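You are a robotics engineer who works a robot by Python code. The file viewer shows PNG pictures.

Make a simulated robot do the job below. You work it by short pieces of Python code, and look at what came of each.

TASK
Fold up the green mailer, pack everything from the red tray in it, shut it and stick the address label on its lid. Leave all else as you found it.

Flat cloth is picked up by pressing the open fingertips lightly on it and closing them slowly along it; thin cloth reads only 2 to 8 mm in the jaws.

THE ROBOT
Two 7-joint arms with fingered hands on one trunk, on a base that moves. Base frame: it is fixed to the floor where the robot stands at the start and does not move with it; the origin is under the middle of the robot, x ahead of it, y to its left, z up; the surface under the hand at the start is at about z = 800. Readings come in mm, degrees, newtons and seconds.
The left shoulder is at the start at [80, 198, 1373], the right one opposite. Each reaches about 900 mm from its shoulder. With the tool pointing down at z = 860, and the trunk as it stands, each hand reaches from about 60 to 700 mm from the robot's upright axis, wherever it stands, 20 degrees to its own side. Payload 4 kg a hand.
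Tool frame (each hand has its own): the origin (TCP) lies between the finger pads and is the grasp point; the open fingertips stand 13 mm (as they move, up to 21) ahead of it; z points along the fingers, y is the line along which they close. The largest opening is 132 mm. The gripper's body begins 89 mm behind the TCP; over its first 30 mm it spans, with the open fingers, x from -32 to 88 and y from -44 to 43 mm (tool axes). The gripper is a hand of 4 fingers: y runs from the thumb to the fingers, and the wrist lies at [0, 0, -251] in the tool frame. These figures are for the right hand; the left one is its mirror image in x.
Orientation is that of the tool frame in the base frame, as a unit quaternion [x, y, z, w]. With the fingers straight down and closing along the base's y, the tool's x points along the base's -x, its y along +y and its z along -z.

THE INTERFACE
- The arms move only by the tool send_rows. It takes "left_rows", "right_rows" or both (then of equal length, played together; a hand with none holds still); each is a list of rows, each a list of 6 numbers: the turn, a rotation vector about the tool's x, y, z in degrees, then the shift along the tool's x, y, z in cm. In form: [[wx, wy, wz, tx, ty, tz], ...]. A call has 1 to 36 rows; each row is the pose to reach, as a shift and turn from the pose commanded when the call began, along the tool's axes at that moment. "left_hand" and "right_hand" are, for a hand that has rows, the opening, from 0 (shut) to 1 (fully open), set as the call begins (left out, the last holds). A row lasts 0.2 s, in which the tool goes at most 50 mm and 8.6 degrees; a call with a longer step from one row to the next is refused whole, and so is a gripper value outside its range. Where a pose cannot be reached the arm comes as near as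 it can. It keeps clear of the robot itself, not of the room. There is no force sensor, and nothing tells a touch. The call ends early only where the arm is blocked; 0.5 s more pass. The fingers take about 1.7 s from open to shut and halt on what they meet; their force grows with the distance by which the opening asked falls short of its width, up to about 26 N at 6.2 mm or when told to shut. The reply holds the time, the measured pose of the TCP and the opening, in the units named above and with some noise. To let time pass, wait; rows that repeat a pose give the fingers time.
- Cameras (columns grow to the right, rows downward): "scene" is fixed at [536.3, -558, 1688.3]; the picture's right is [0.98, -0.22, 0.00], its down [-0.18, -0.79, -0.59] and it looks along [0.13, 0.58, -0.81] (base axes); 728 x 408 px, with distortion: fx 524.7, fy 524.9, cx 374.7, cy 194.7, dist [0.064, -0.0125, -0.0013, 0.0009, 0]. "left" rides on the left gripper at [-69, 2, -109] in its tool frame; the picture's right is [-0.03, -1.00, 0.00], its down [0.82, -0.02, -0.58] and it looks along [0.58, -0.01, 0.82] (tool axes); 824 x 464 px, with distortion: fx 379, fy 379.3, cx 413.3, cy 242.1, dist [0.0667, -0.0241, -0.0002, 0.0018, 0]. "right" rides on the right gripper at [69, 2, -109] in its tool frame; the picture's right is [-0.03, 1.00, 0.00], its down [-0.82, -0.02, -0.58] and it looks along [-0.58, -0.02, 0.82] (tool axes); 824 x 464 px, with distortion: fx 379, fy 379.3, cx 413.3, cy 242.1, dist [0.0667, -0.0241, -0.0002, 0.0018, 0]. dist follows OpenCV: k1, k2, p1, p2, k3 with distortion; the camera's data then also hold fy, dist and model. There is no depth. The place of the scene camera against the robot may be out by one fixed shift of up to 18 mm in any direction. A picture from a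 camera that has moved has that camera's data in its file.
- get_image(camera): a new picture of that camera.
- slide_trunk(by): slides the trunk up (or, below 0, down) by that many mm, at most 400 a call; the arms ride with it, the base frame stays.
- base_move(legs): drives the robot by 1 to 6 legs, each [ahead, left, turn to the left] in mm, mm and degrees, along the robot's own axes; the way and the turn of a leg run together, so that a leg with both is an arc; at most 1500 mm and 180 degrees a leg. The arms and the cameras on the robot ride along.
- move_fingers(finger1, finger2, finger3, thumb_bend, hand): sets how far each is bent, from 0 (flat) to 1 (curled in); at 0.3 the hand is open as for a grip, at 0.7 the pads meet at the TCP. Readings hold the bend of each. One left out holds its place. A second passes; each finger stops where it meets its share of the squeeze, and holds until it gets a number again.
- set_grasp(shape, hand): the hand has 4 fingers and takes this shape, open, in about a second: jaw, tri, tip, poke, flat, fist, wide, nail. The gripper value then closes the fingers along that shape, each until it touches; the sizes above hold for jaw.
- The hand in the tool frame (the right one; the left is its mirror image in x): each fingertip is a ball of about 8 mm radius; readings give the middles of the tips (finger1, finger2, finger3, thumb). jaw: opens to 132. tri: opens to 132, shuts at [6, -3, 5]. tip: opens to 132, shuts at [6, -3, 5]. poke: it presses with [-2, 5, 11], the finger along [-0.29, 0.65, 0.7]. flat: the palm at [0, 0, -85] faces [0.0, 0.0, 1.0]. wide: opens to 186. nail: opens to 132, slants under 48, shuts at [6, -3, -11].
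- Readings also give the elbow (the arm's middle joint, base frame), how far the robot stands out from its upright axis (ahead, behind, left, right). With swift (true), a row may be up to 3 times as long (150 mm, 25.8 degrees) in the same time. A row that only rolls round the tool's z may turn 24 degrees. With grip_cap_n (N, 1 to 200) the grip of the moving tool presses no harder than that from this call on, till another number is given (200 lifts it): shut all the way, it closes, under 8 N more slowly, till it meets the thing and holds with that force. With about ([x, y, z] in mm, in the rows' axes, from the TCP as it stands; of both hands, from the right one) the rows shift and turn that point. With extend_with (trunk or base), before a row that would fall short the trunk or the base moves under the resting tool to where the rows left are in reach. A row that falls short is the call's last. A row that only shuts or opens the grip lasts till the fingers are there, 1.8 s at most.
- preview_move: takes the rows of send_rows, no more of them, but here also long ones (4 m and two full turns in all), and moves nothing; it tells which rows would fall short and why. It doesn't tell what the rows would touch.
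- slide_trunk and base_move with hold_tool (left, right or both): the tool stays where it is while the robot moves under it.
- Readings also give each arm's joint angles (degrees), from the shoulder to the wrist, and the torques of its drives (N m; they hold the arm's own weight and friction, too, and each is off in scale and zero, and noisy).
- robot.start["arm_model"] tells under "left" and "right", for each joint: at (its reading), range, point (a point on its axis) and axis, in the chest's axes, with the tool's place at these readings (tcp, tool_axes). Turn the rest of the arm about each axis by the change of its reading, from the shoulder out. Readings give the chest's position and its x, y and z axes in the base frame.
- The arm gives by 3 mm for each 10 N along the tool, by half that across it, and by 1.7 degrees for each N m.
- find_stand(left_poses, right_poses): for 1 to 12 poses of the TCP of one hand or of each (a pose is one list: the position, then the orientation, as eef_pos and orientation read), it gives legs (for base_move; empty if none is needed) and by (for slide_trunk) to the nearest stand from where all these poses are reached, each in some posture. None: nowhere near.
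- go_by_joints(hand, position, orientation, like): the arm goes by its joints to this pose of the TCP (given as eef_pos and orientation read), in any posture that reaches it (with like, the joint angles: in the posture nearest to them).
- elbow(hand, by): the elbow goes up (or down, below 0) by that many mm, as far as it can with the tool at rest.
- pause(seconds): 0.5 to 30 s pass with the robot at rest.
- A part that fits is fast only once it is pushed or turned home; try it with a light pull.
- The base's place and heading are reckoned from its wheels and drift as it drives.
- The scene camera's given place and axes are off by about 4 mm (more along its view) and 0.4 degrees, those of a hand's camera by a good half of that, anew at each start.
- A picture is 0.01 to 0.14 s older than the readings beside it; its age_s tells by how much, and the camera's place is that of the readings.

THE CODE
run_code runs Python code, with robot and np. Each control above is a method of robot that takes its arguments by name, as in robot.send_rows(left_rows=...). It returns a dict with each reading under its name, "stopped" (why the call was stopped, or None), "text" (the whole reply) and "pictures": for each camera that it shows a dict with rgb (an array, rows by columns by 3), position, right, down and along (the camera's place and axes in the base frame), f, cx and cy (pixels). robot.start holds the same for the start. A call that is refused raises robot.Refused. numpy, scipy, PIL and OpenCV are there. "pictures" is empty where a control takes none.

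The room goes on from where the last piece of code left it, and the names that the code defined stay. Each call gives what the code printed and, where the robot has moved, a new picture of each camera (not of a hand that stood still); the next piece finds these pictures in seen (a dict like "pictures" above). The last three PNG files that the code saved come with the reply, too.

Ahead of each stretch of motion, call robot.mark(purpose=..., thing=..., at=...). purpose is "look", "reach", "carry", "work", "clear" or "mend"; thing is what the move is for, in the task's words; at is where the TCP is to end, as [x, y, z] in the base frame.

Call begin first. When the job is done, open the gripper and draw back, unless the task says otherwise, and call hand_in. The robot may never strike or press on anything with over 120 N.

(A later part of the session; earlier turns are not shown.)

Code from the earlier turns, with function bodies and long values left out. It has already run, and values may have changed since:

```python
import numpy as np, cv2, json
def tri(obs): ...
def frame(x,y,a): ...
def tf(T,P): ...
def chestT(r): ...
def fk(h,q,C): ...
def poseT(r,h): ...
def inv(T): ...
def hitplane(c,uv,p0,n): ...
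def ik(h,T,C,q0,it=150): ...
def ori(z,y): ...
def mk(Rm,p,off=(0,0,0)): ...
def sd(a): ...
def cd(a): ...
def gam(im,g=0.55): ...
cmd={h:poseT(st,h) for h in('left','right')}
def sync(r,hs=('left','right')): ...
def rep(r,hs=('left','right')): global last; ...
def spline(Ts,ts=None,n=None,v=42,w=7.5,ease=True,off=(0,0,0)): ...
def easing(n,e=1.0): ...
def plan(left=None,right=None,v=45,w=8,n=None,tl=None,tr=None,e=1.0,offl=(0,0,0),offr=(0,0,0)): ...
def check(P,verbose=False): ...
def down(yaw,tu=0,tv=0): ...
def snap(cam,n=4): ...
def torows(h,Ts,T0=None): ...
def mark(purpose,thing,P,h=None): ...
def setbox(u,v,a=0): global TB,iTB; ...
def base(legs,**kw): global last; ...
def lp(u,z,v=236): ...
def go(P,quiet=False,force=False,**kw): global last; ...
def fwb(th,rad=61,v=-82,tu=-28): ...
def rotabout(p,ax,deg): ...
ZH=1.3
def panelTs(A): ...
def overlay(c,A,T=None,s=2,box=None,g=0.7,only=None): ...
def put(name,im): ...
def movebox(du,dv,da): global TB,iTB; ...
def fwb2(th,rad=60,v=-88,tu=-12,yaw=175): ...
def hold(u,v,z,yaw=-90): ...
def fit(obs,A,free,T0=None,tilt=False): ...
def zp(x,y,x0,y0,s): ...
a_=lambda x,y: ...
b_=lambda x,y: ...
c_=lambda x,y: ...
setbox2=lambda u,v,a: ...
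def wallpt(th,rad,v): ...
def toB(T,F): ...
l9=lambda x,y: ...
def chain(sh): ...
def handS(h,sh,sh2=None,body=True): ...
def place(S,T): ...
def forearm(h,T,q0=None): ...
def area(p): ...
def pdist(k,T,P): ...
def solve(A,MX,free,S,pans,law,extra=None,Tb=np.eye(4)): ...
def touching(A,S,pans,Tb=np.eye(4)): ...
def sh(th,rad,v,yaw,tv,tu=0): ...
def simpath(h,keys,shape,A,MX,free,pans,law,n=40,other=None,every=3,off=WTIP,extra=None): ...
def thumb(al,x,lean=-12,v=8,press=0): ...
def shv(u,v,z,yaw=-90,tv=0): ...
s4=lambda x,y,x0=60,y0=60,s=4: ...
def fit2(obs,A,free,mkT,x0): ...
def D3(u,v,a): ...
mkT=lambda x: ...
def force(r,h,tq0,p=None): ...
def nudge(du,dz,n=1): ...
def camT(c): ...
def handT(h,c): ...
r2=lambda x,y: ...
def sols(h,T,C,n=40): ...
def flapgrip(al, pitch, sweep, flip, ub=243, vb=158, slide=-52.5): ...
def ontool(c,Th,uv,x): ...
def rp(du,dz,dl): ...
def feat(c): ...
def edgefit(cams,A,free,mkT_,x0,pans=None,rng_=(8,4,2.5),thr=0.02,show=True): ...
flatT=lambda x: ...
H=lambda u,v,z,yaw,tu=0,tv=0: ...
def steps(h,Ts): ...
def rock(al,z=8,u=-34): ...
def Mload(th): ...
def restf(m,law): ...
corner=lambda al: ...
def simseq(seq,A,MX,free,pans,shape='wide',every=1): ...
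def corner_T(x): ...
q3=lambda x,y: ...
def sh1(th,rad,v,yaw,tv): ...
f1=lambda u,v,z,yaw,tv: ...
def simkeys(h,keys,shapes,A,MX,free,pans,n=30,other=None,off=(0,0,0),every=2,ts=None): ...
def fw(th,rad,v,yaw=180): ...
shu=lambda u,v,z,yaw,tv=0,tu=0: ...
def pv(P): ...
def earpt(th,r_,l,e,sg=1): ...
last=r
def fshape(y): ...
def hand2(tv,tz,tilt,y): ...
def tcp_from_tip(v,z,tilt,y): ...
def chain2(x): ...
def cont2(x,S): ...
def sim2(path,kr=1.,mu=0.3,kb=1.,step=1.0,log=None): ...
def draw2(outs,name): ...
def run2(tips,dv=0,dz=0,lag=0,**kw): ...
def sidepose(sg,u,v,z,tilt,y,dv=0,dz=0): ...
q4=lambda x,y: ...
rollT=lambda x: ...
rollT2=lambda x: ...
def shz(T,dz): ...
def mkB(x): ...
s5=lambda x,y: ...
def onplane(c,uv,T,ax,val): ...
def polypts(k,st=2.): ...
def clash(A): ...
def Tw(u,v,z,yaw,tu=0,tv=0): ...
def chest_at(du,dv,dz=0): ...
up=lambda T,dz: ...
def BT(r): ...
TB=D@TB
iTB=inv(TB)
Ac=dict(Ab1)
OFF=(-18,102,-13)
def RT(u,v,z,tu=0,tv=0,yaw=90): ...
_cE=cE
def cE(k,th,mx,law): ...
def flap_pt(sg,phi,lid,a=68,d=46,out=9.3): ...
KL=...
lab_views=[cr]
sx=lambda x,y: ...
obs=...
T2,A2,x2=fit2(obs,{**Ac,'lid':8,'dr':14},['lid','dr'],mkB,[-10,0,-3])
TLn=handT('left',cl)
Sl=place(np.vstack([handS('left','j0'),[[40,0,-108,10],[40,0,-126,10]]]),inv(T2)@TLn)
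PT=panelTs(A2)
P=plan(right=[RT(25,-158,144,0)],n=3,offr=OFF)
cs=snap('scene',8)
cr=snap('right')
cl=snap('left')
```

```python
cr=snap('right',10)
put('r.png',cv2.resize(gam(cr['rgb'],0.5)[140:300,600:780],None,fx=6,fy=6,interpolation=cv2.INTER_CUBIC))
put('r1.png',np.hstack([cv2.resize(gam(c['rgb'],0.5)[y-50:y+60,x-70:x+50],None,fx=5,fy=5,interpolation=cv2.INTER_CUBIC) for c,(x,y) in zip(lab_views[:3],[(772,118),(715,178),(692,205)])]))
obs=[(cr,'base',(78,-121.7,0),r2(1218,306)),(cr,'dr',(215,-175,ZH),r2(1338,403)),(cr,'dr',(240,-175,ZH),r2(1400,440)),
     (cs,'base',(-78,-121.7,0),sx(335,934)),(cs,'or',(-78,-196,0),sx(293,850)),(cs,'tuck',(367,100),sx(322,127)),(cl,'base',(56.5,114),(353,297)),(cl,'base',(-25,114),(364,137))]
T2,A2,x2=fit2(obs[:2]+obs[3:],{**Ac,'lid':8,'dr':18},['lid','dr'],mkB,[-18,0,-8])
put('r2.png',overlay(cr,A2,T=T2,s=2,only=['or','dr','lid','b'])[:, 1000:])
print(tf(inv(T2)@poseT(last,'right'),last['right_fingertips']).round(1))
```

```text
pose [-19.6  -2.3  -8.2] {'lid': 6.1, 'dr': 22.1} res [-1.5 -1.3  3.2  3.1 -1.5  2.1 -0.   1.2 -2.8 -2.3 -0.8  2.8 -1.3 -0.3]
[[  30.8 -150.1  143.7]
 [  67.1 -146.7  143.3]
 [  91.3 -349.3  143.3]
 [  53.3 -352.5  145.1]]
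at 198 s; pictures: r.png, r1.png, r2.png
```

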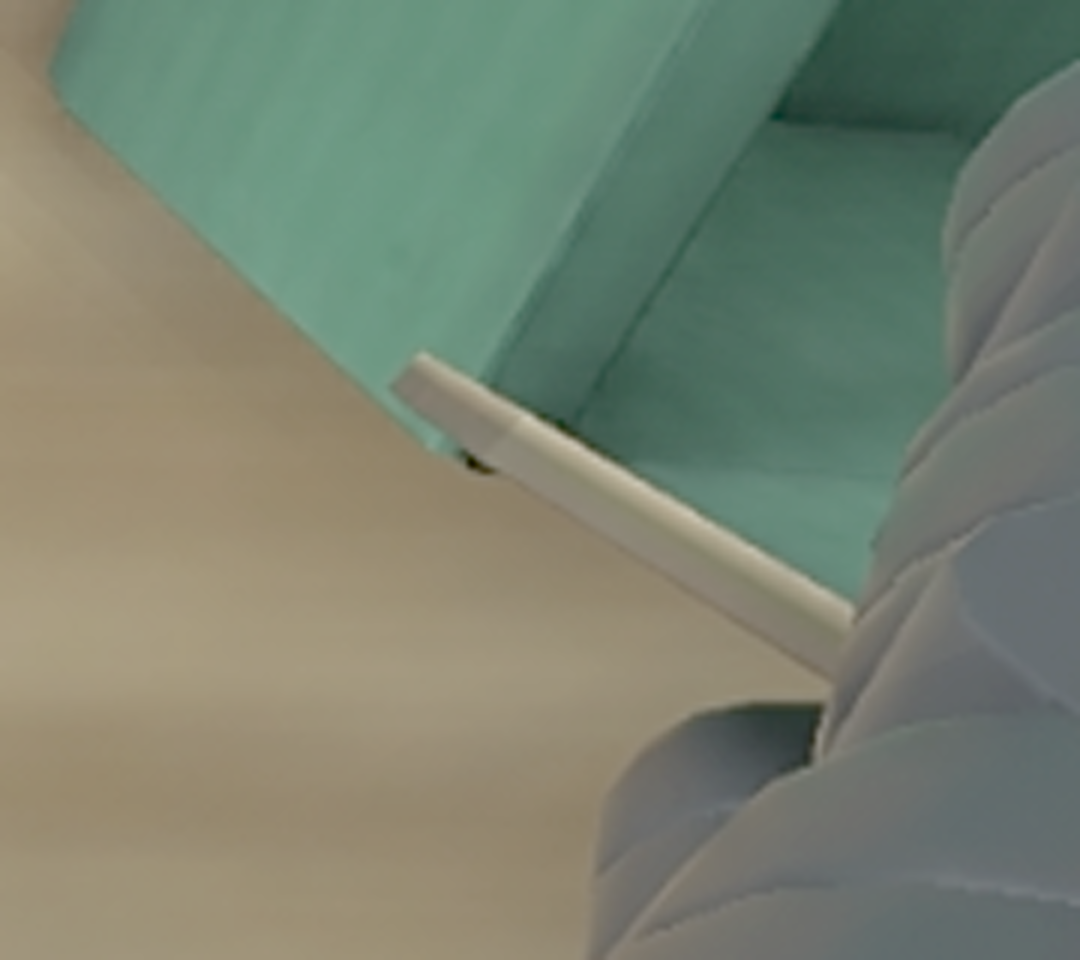

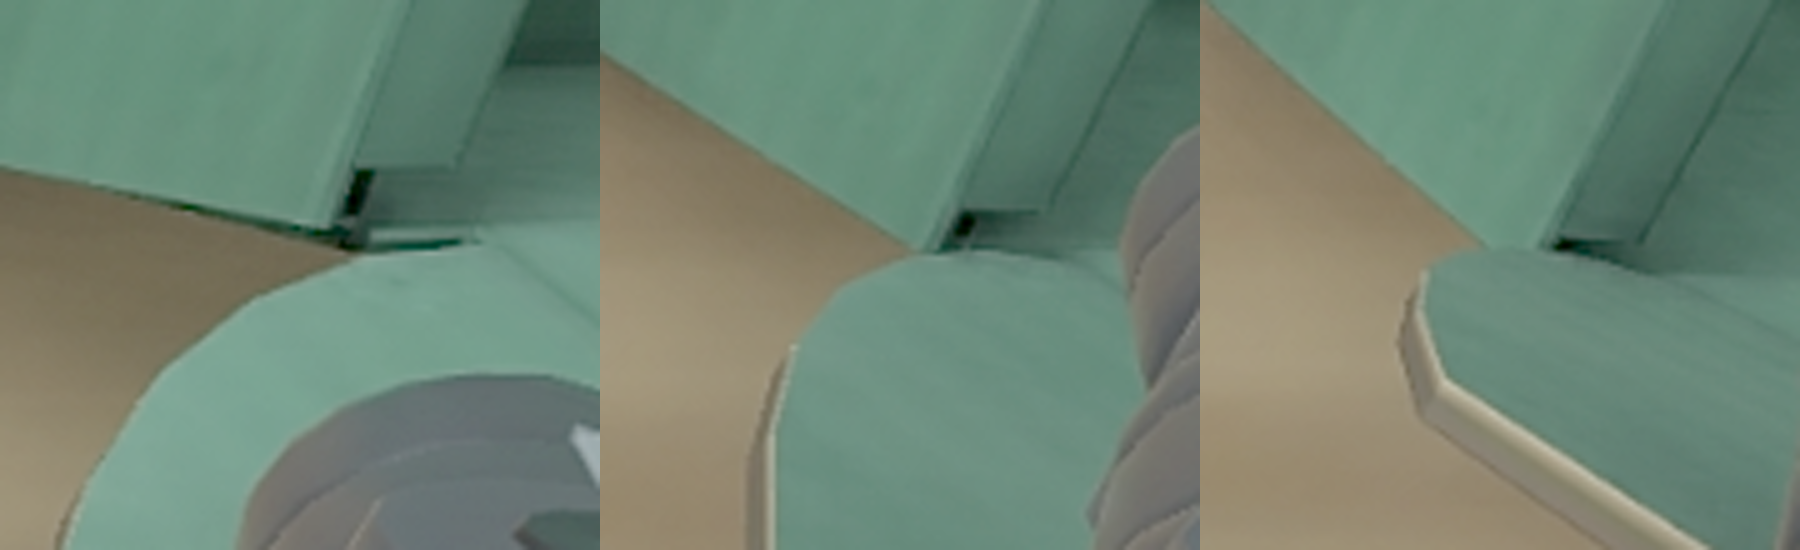

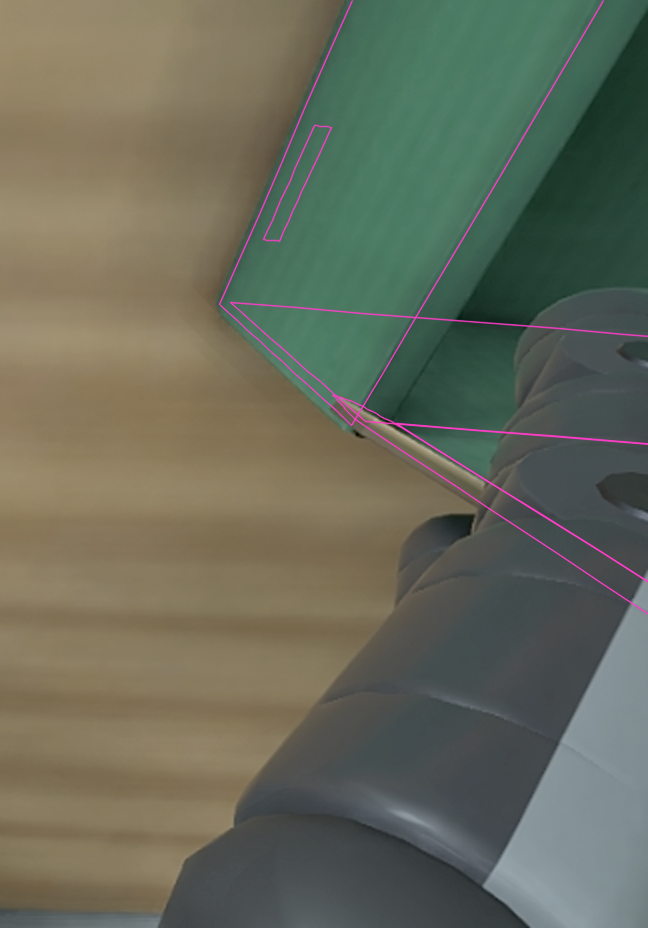

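```python
TB_pre=TB.copy(); movebox(*x2); Ac.update(lid=6,dr=22)
print(tf(iTB@cmd['right'],OFF))
W=[RT(56,-159,144,0,0,94),RT(41,-155,145,0,0,91),RT(28,-142,146,0,0,90)]
P=plan(right=W,n=6,offr=OFF)
mark('work','green mailer: right dust flap',P,'right')
r=go(P)
cs=snap('scene',8); cr=snap('right'); lab_views.append(cr); cl=snap('left')
put('s.png',overlay(cs,{**Ac,'dr':62,'lid':3},s=4,box=(150,0,400,260)))
put('r.png',overlay(cr,{**Ac,'dr':62,'lid':3},s=2,only=['or','dr','lid','b']))
put('l.png',overlay(cl,Ac,s=1,only=['ol','il','dl','lid','b']))
print(last['left_joint torques'],tf(iTB@poseT(last,'left'),last['left_fingertips']).round(1),last['left_width'])
```

```text
box in table frame [ 0.  48.9] -4.5
[  66.3631288  -147.75152005  144.        ]
t 199.3 stopped None chest [51.2, 47.5, 1347.4]
right box [   7.6 -241.   130.4] err [-2.4  3.  -2.6] [-0.7 -0.1 -0.5] w 185.9 q [  8 -37  67  85 115 153  22] tq [0.01, 3.98, 11.07, 5.02, 0.3, 0.43, -0.18]
   tips [[-9.2, -139.1, 142.1], [26.7, -139.4, 141.3], [25.2, -342.8, 144.2], [-12.9, -341.1, 145.9]]
[-0.6, 6.82, 8.59, 4.44, 0.12, 0.16, 0.74] [[-23.  107.1  29.8]
 [ 12.9 105.9  28.1]
 [ 11.2 126.7  38.7]
 [-25.3 126.4  39.2]] 19.7
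at 199 s; pictures: scene, right, s.png, r.png, l.png
```

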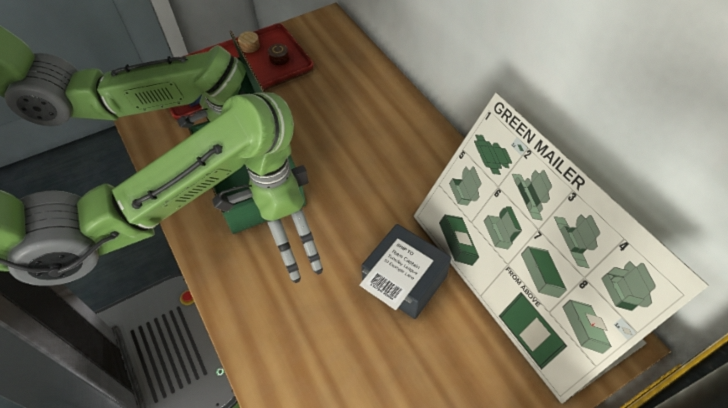

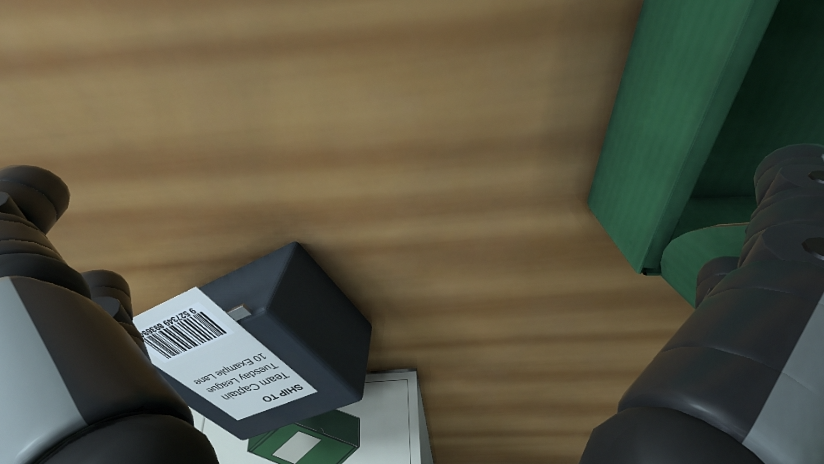

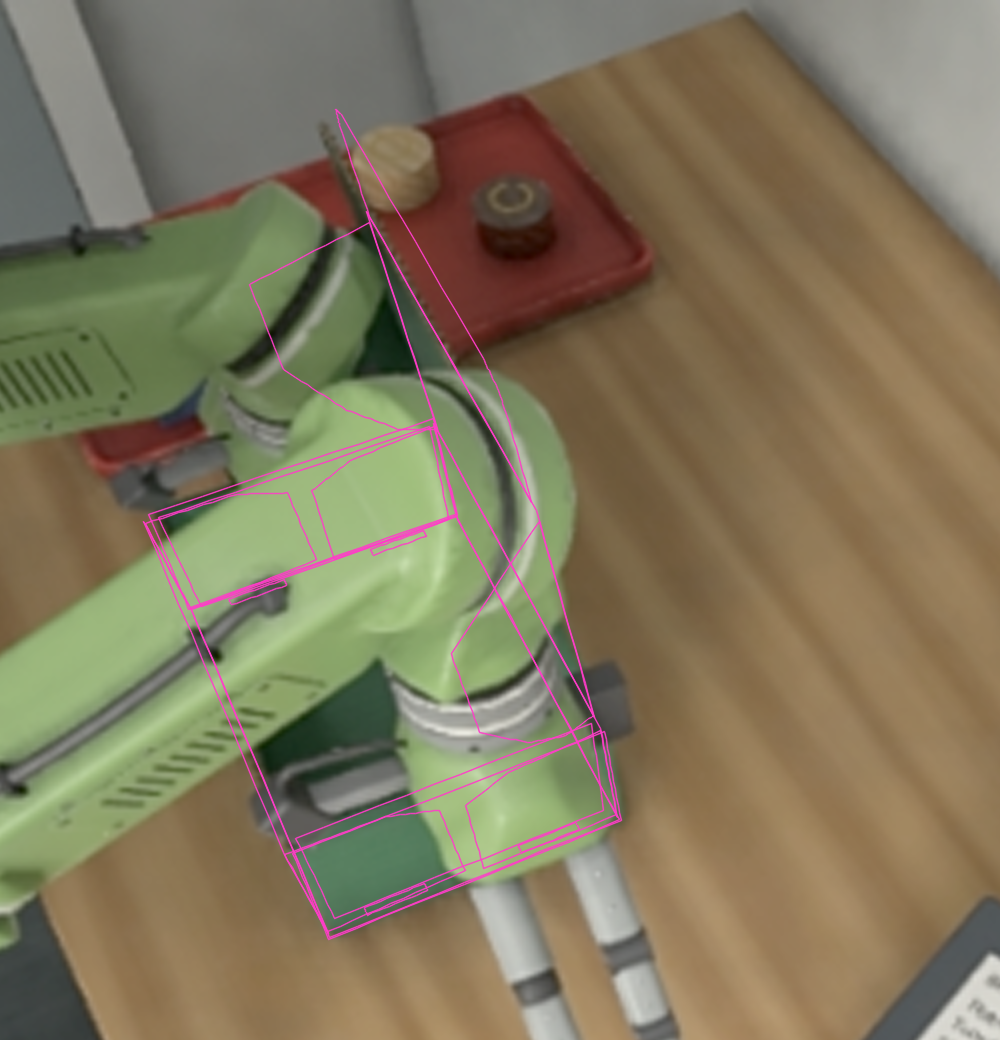

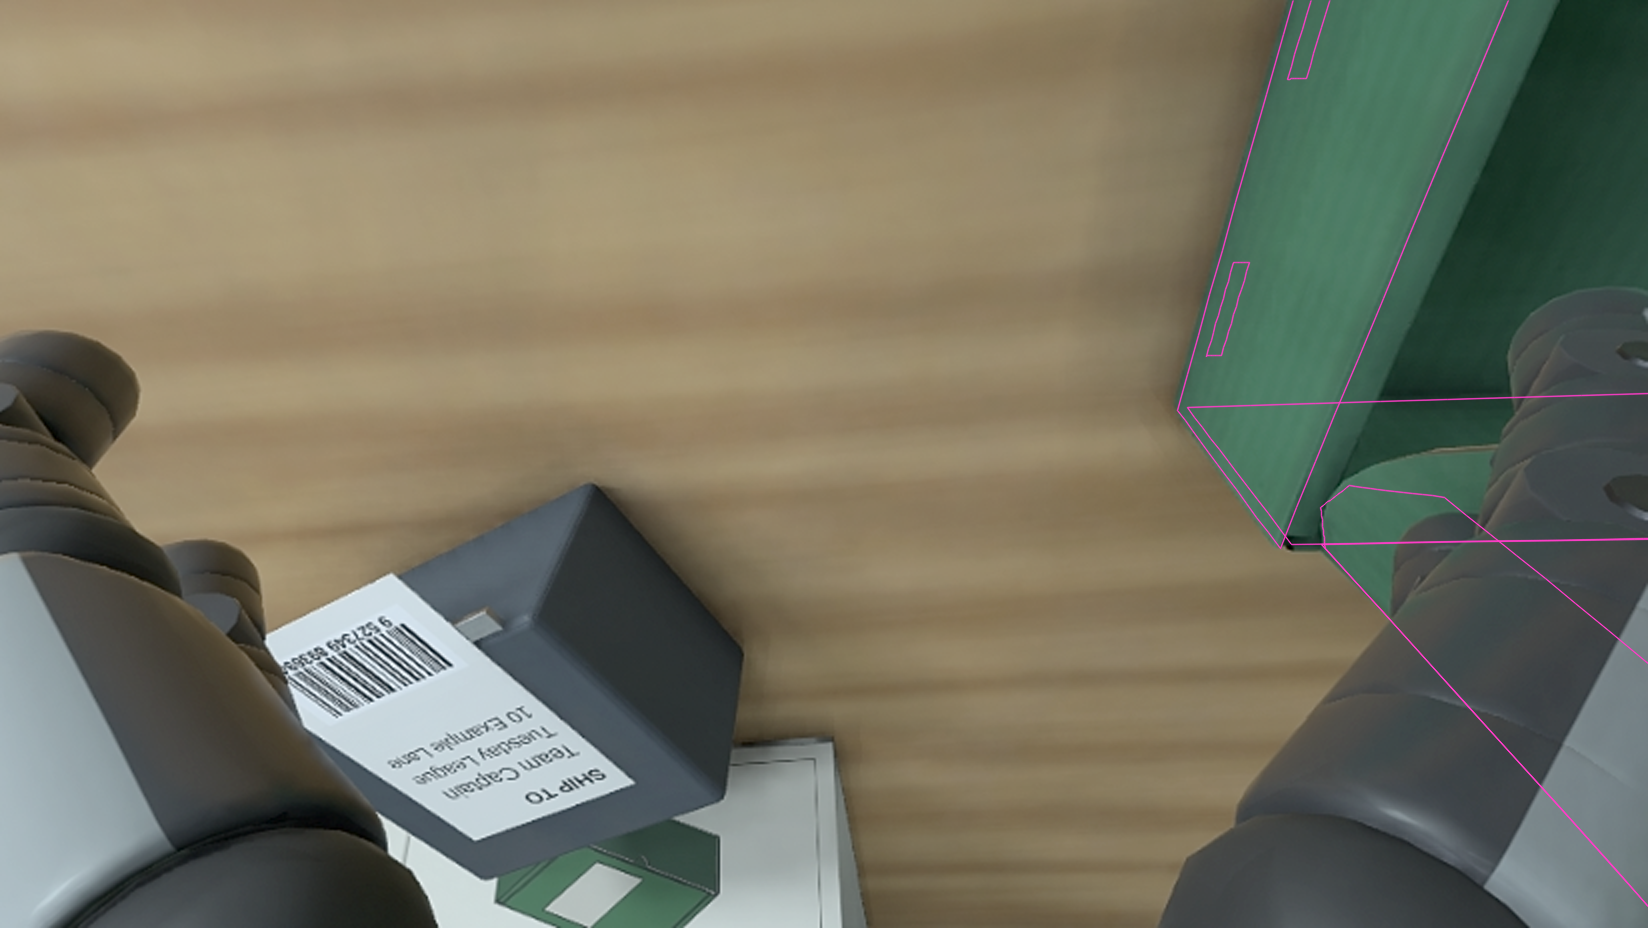

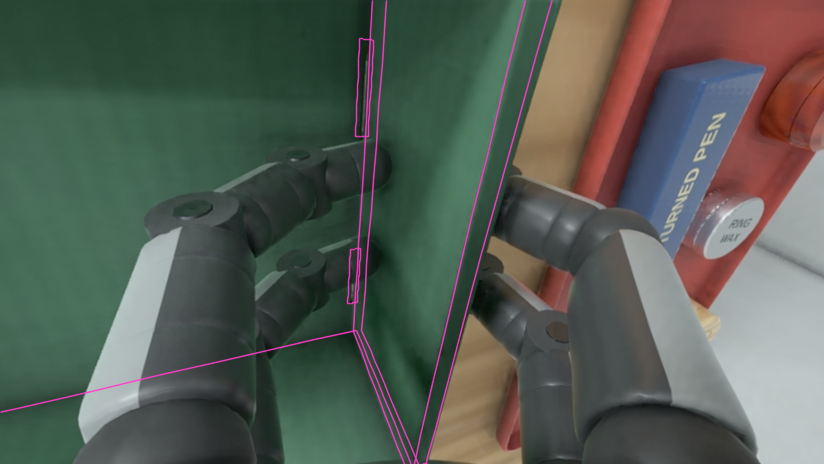

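```python
def cE(k,th,mx,law):
    if k=='lid':
        d=abs(th-LR); K=KL; M=0.9*220
        return (0.5*K*d*d if d<M/K else 0.5*M*M/K+M*(d-M/K))*np.pi/180
    return _cE(k,th,mx,law)
arc=[RT(26.7,-139.4,141.3),RT(36,-122,151),RT(48,-102,154),RT(62,-85,152),RT(80,-72,148),RT(98,-66,143)]
for LR,KL in ((2,12),(-8,8),(-20,6)):
    print('rest',LR,'KL',KL)
    simkeys('right',arc,'wide',{**Ac,'lid':6,'dr':68},{'dr':68},['lid','dr'],['lid','dr','tuck'],n=20,off=OFF,every=2)
```

```text
rest 2 KL 12
0 [  27. -139.  141.] {'lid': 7, 'dr': 65} dr:27(1.6N) ik 0 q5 116 zmin 133 gap 0
2 [  31. -131.  147.] {'lid': 8, 'dr': 72} dr:27(3.2N) ik 0 q5 114 zmin 139 gap 0
4 [  36. -122.  151.] {'lid': 4, 'dr': 84} dr:27(3.5N) ik 0 q5 114 zmin 143 gap 0
6 [  41. -113.  153.] {'lid': -1, 'dr': 99} dr:27(3.6N) ik 0 q5 113 zmin 145 gap 0
8 [  47. -103.  154.] {'lid': -6, 'dr': 112} dr:27(3.5N) ik 0 q5 113 zmin 146 gap 0
10 [ 54. -94. 153.] {'lid': -10, 'dr': 125} dr:27(3.5N) ik 0 q5 113 zmin 145 gap 0
12 [ 61. -86. 152.] {'lid': -13, 'dr': 137} dr:27(3.5N) ik 0 q5 113 zmin 144 gap 0
14 [ 69. -79. 151.] {'lid': -18, 'dr': 147} dr:27(3.3N) ik 0 q5 113 zmin 143 gap 0
16 [ 78. -73. 148.] {'lid': -23, 'dr': 154} dr:27(3.1N) ik 0 q5 114 zmin 140 gap 0
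18 [ 88. -69. 146.] {'lid': -29, 'dr': 159} dr:27(3.0N) ik 0 q5 114 zmin 138 gap 0
20 [ 98. -66. 143.] {'lid': -37, 'dr': 162} dr:27(2.9N) ik 0 q5 115 zmin 135 gap 0
rest -8 KL 8
0 [  27. -139.  141.] {'lid': 4, 'dr': 67} dr:27(1.9N) ik 0 q5 116 zmin 133 gap 0
2 [  31. -131.  147.] {'lid': -3, 'dr': 77} dr:27(2.4N) ik 0 q5 114 zmin 139 gap 0
4 [  36. -122.  151.] {'lid': -7, 'dr': 86} dr:27(2.6N) ik 0 q5 114 zmin 143 gap 0
6 [  41. -113.  153.] {'lid': -11, 'dr': 97} dr:27(2.7N) ik 0 q5 113 zmin 145 gap 0
8 [  47. -103.  154.] {'lid': -16, 'dr': 108} dr:27(2.7N) ik 0 q5 113 zmin 146 gap 0
10 [ 54. -94. 153.] {'lid': -19, 'dr': 118} dr:27(2.7N) ik 0 q5 113 zmin 145 gap 0
12 [ 61. -86. 152.] {'lid': -23, 'dr': 128} dr:27(2.8N) ik 0 q5 113 zmin 144 gap 0
14 [ 69. -79. 151.] {'lid': -26, 'dr': 138} dr:27(2.8N) ik 0 q5 113 zmin 143 gap 0
16 [ 78. -73. 148.] {'lid': -29, 'dr': 148} dr:27(2.8N) ik 0 q5 114 zmin 140 gap 0
18 [ 88. -69. 146.] {'lid': -31, 'dr': 156} dr:27(2.9N) ik 0 q5 114 zmin 138 gap 0
20 [ 98. -66. 143.] {'lid': -37, 'dr': 162} dr:27(2.9N) ik 0 q5 115 zmin 135 gap 0
rest -20 KL 6
0 [  27. -139.  141.] {'lid': -21, 'dr': 49}  ik 0 q5 116 zmin 133 gap 0
2 [  31. -131.  147.] {'lid': -21, 'dr': 34}  ik 0 q5 114 zmin 139 gap 0
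4 [  36. -122.  151.] {'lid': -21, 'dr': 34}  ik 0 q5 114 zmin 143 gap 0
6 [  41. -113.  153.] {'lid': -21, 'dr': 34}  ik 0 q5 113 zmin 145 gap 0
8 [  47. -103.  154.] {'lid': -21, 'dr': 34}  ik 0 q5 113 zmin 146 gap 0
10 [ 54. -94. 153.] {'lid': -21, 'dr': 34}  ik 0 q5 113 zmin 145 gap 0
12 [ 61. -86. 152.] {'lid': -21, 'dr': 34}  ik 0 q5 113 zmin 144 gap 0
14 [ 69. -79. 151.] {'lid': -21, 'dr': 34}  ik 0 q5 113 zmin 143 gap 0
16 [ 78. -73. 148.] {'lid': -21, 'dr': 34}  ik 0 q5 114 zmin 140 gap 0
18 [ 88. -69. 146.] {'lid': -21, 'dr': 34}  ik 0 q5 114 zmin 138 gap 0
20 [ 98. -66. 143.] {'lid': -25, 'dr': 34} lid:27(0.3N) ik 0 q5 115 zmin 135 gap 0
at 199 s; pictures: none, as the robot has not moved
```

```python
W=[RT(u+2,v-2.5,z+3.5) for u,v,z in [(38,-122,151),(52,-102,154),(66,-85,152),(82,-72,148),(98,-66,143)]]
P=plan(right=W,n=8,offr=OFF)
mark('work','green mailer: right dust flap',P,'right')
r=go(P)
cs=snap('scene',8); cr=snap('right'); cl=snap('left')
Ac.update(dr=158,lid=-30)
put('s.png',overlay(cs,Ac,s=4,box=(150,0,400,260)))
put('r.png',overlay(cr,Ac,s=2,only=['or','dr','lid','b']))
put('l.png',overlay(cl,Ac,s=1,only=['ol','il','dl','lid','b']))
print(last['left_joint torques'],tf(iTB@poseT(last,'left'),last['left_fingertips']).round(1),last['left_width'])
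```

```text
t 201.3 stopped None chest [51.4, 47.8, 1347.4]
right box [  80.5 -168.   130.1] err [-1.5  2.5 -3.4] [-0.5  0.1 -0. ] w 186.0 q [ -3 -16  59  73 115 154  33] tq [-0.33, 8.16, 12.34, 5.78, -0.07, -0.01, 0.22]
   tips [[62.9, -66.3, 142.3], [98.5, -64.5, 142.6], [98.9, -269.7, 143.4], [60.8, -268.4, 145.2]]
[-1.02, 6.06, 8.19, 4.73, 0.16, 0.11, 0.32] [[-22.  104.9  28.8]
 [ 14.1 109.3  27.4]
 [ 10.6 128.3  37.8]
 [-25.9 125.7  39. ]] 19.4
at 201 s; pictures: scene, right, s.png, r.png, l.png
```

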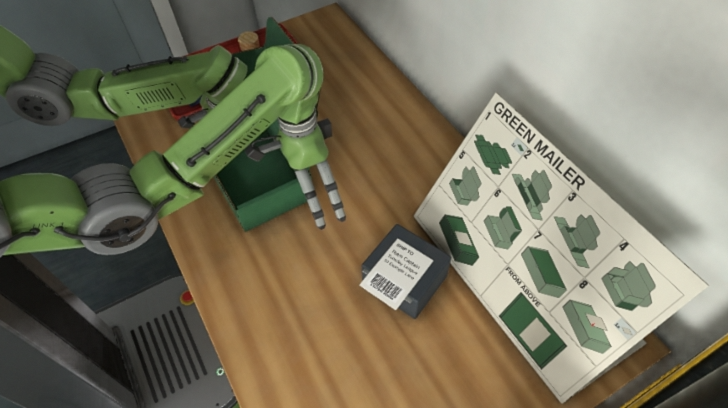

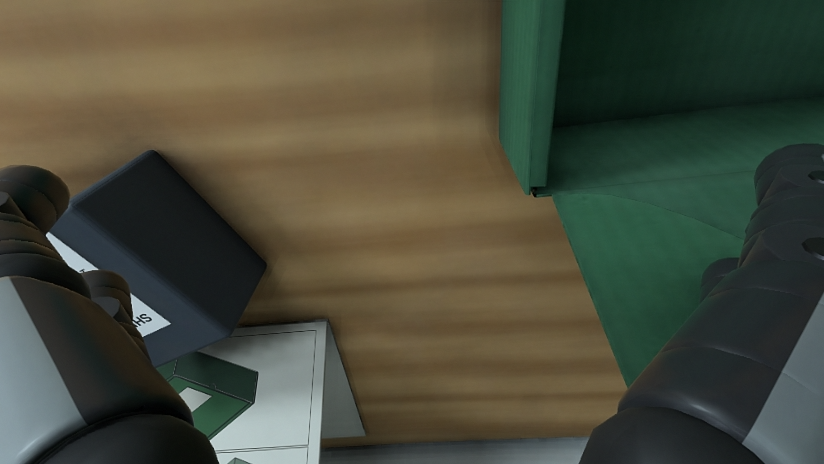

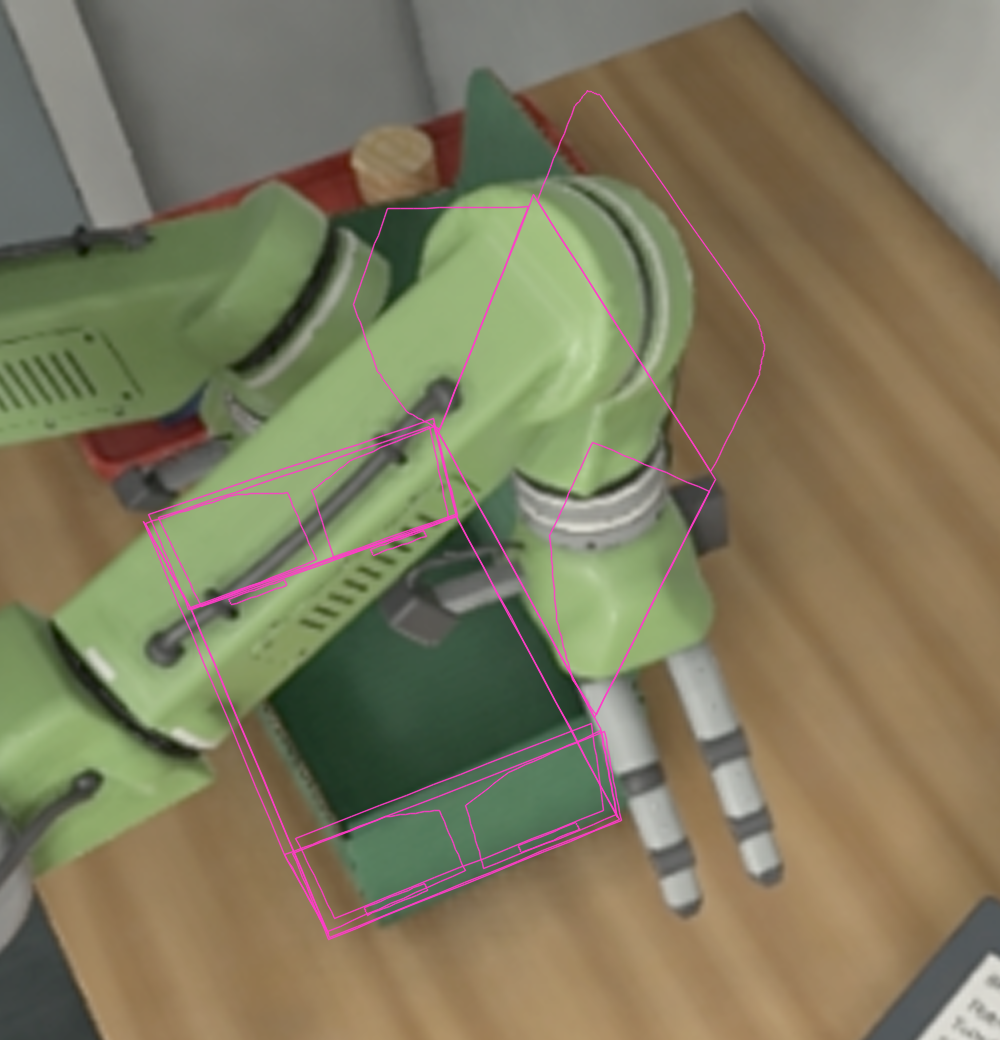

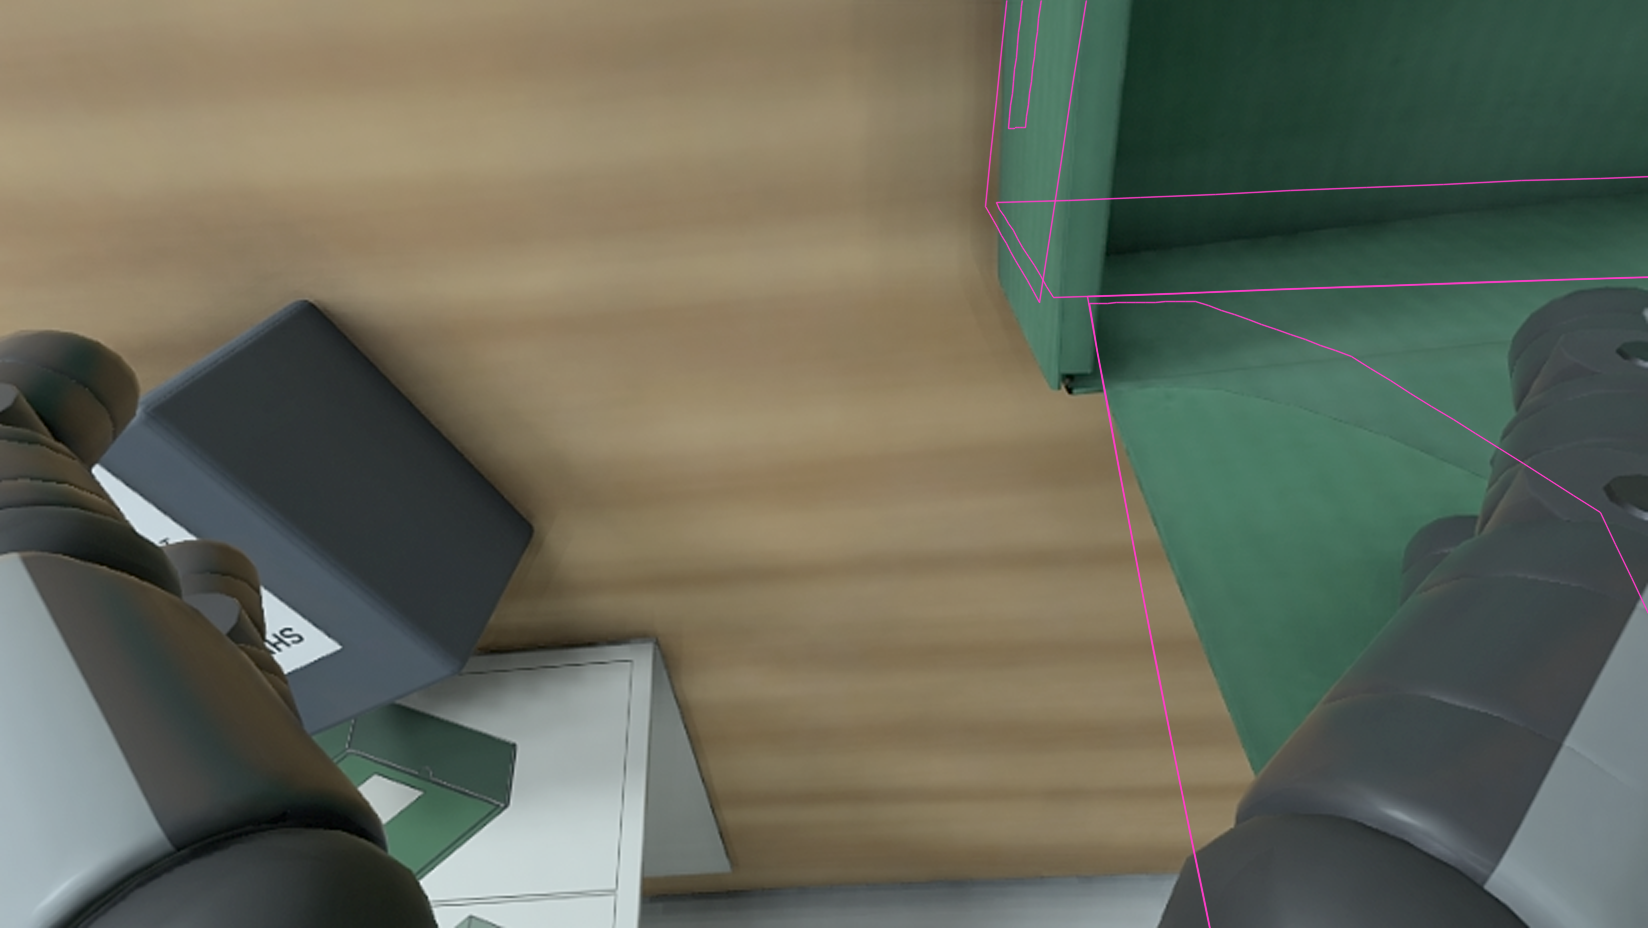

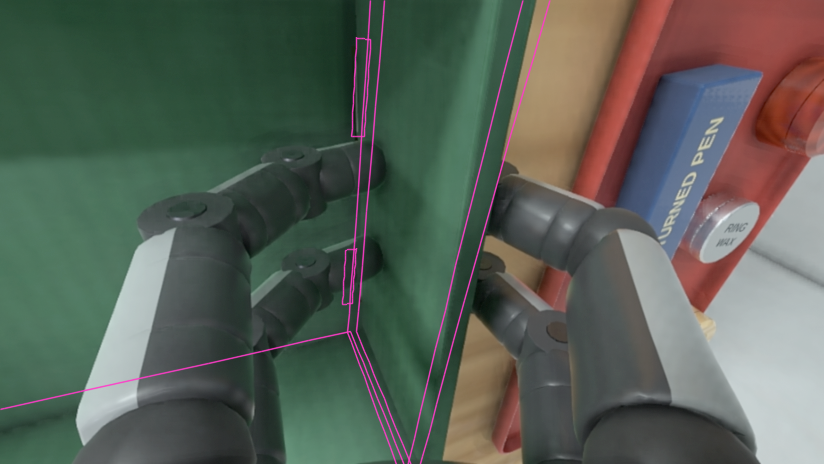

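```python
obs=[(cr,'base',(78,-121.7,0),r2(998,272)),(cr,'or',(78,-196,0),r2(1057,389)),(cr,'lid',(153,-110,0),r2(1103,393)),
     (cs,'base',(-78,-121.7,0),sx(380,925)),(cs,'or',(-78,-196,0),sx(339,848)),(cs,'tuck',(367,100),sx(477,71)),(cl,'base',(56.5,114),(366,294)),(cl,'base',(-25,114),(361,140))]
T2,A2,x2=fit2(obs,{**Ac,'lid':-14},['lid'],mkB,[10,0,5])
print(tf(inv(T2)@poseT(last,'right'),last['right_fingertips']).round(1))
im=overlay(cr,{**A2,'dr':165},T=T2,s=2,only=['or','dr','lid','b'])[:, 950:]
im2=overlay(cr,{**A2,'dr':150},T=T2,s=2,only=['dr'])[:, 950:]
put('r.png',np.hstack([im,im2]))
g=cr['rgb'][150:400,520:800].astype(float); g=np.clip((g-g.mean((0,1)))*4+128,0,255).astype(np.uint8)
put('r1.png',cv2.resize(g,None,fx=4,fy=4,interpolation=cv2.INTER_CUBIC))
```

```text
pose [10.8  1.9  5.3] {'lid': -16.0} res [ 2.   0.8  1.1 -0.2  2.4 -2.1 -1.   1.7  1.  -0.9 -0.1 -1.8 -3.2  3.6
 -2.5 -1. ]
[[  45.6  -72.6  142.3]
 [  81.2  -74.1  142.6]
 [  62.7 -278.5  143.4]
 [  24.9 -273.7  145.2]]
at 201 s; pictures: r.png, r1.png
```

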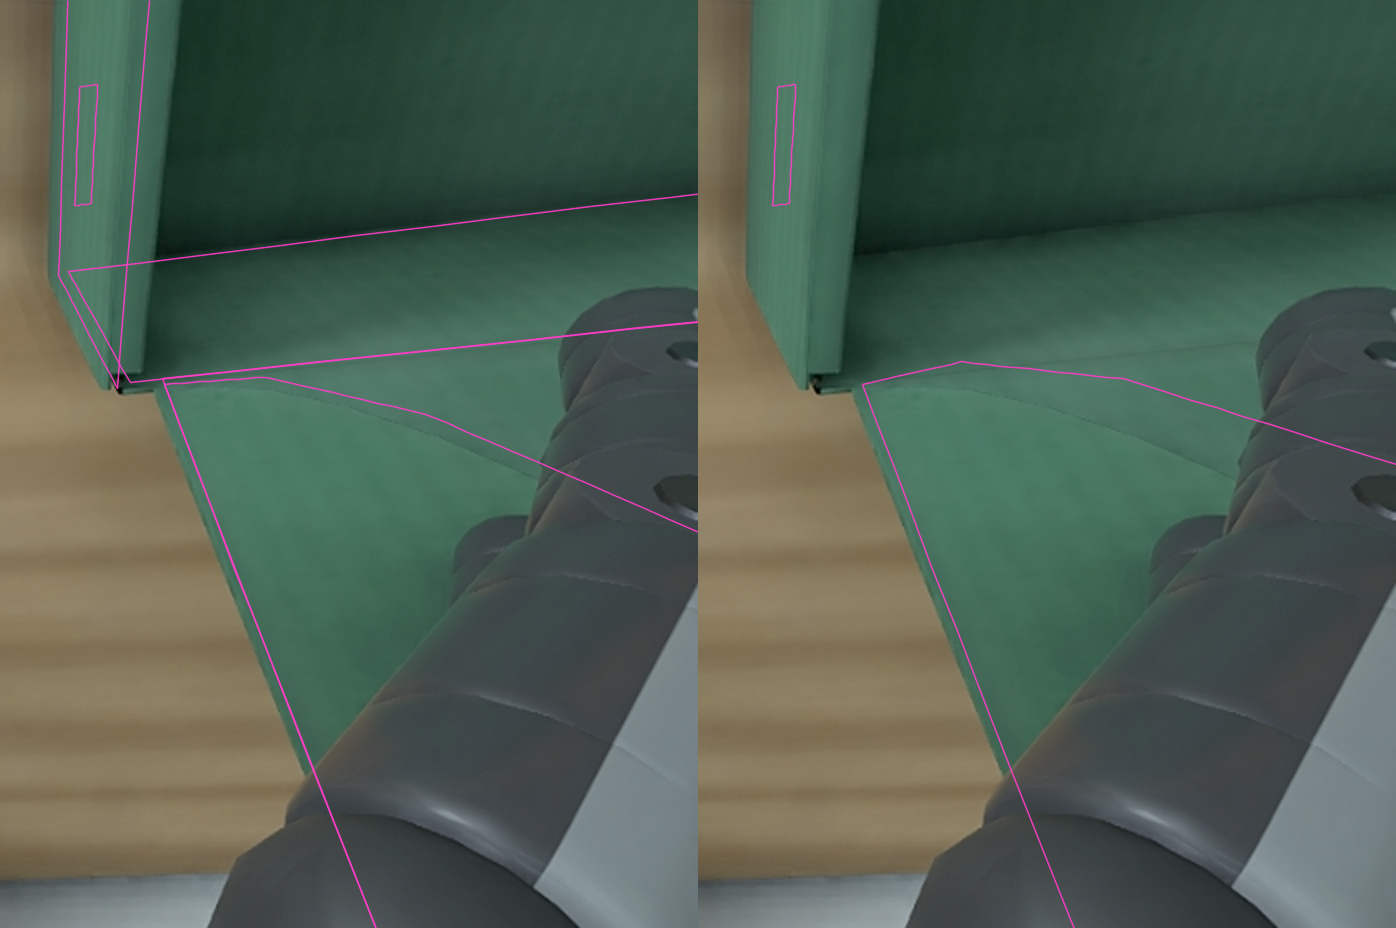

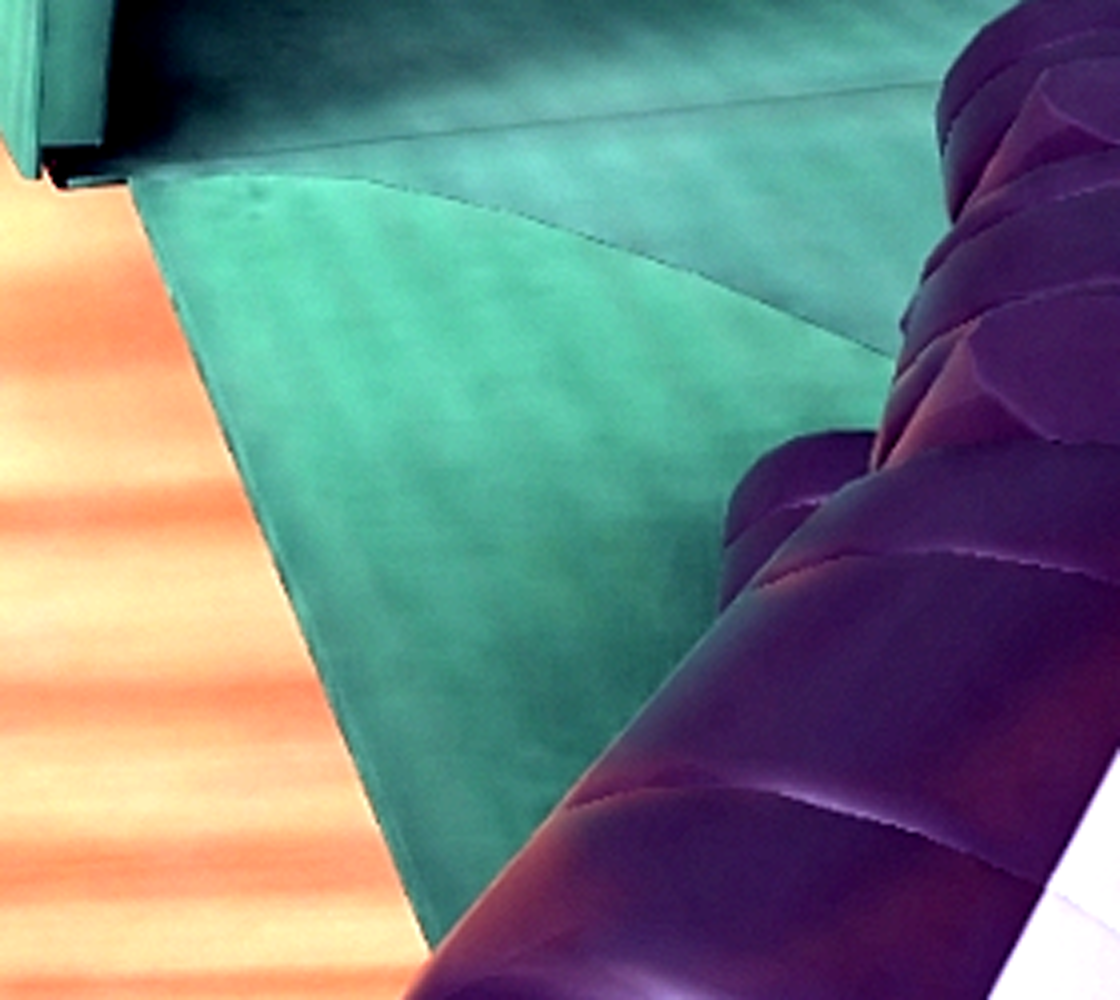

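```python
movebox(*x2); Ac.update(lid=-16,dr=170)
print(tf(iTB@cmd['right'],OFF))
W=[RT(u+2,v-2.5,z+3.5,0,0,y) for u,v,z,y in [(103,-71,141,86),(102,-71.5,141.3,86),(86,-76,149,87),(73,-88,155,88),(64,-104,158,89),(61,-122,159,90),(62,-150,164,92)]]
P=plan(right=W,tr=[3,2,2,1.6,1.6,1.6,2],n=14,offr=OFF)
mark('work','green mailer: right dust flap',P,'right')
r=go(P)
cs=snap('scene',8); cr=snap('right'); cl=snap('left')
Ac.update(dr=85,lid=-18)
put('s.png',overlay(cs,Ac,s=4,box=(150,0,400,260)))
put('r.png',overlay(cr,Ac,s=2,only=['or','dr','lid','b']))
```

```text
box in table frame [11.  49.9] 0.8
[ 82.30613556 -78.26799685 146.5       ]
t 204.5 stopped None chest [52.0, 47.6, 1347.4]
right box [  49.2 -251.9  151.5] err [-0.3  3.2 -3. ] [-0.6  0.3 -0.1] w 185.9 q [  8 -20  68  67 113 155  13] tq [-0.36, 7.68, 12.42, 5.65, -0.16, -0.03, 0.07]
   tips [[28.4, -150.8, 163.5], [64.4, -149.0, 163.5], [71.2, -352.9, 165.0], [33.1, -352.8, 167.0]]
at 204 s; pictures: scene, right, s.png, r.png
```

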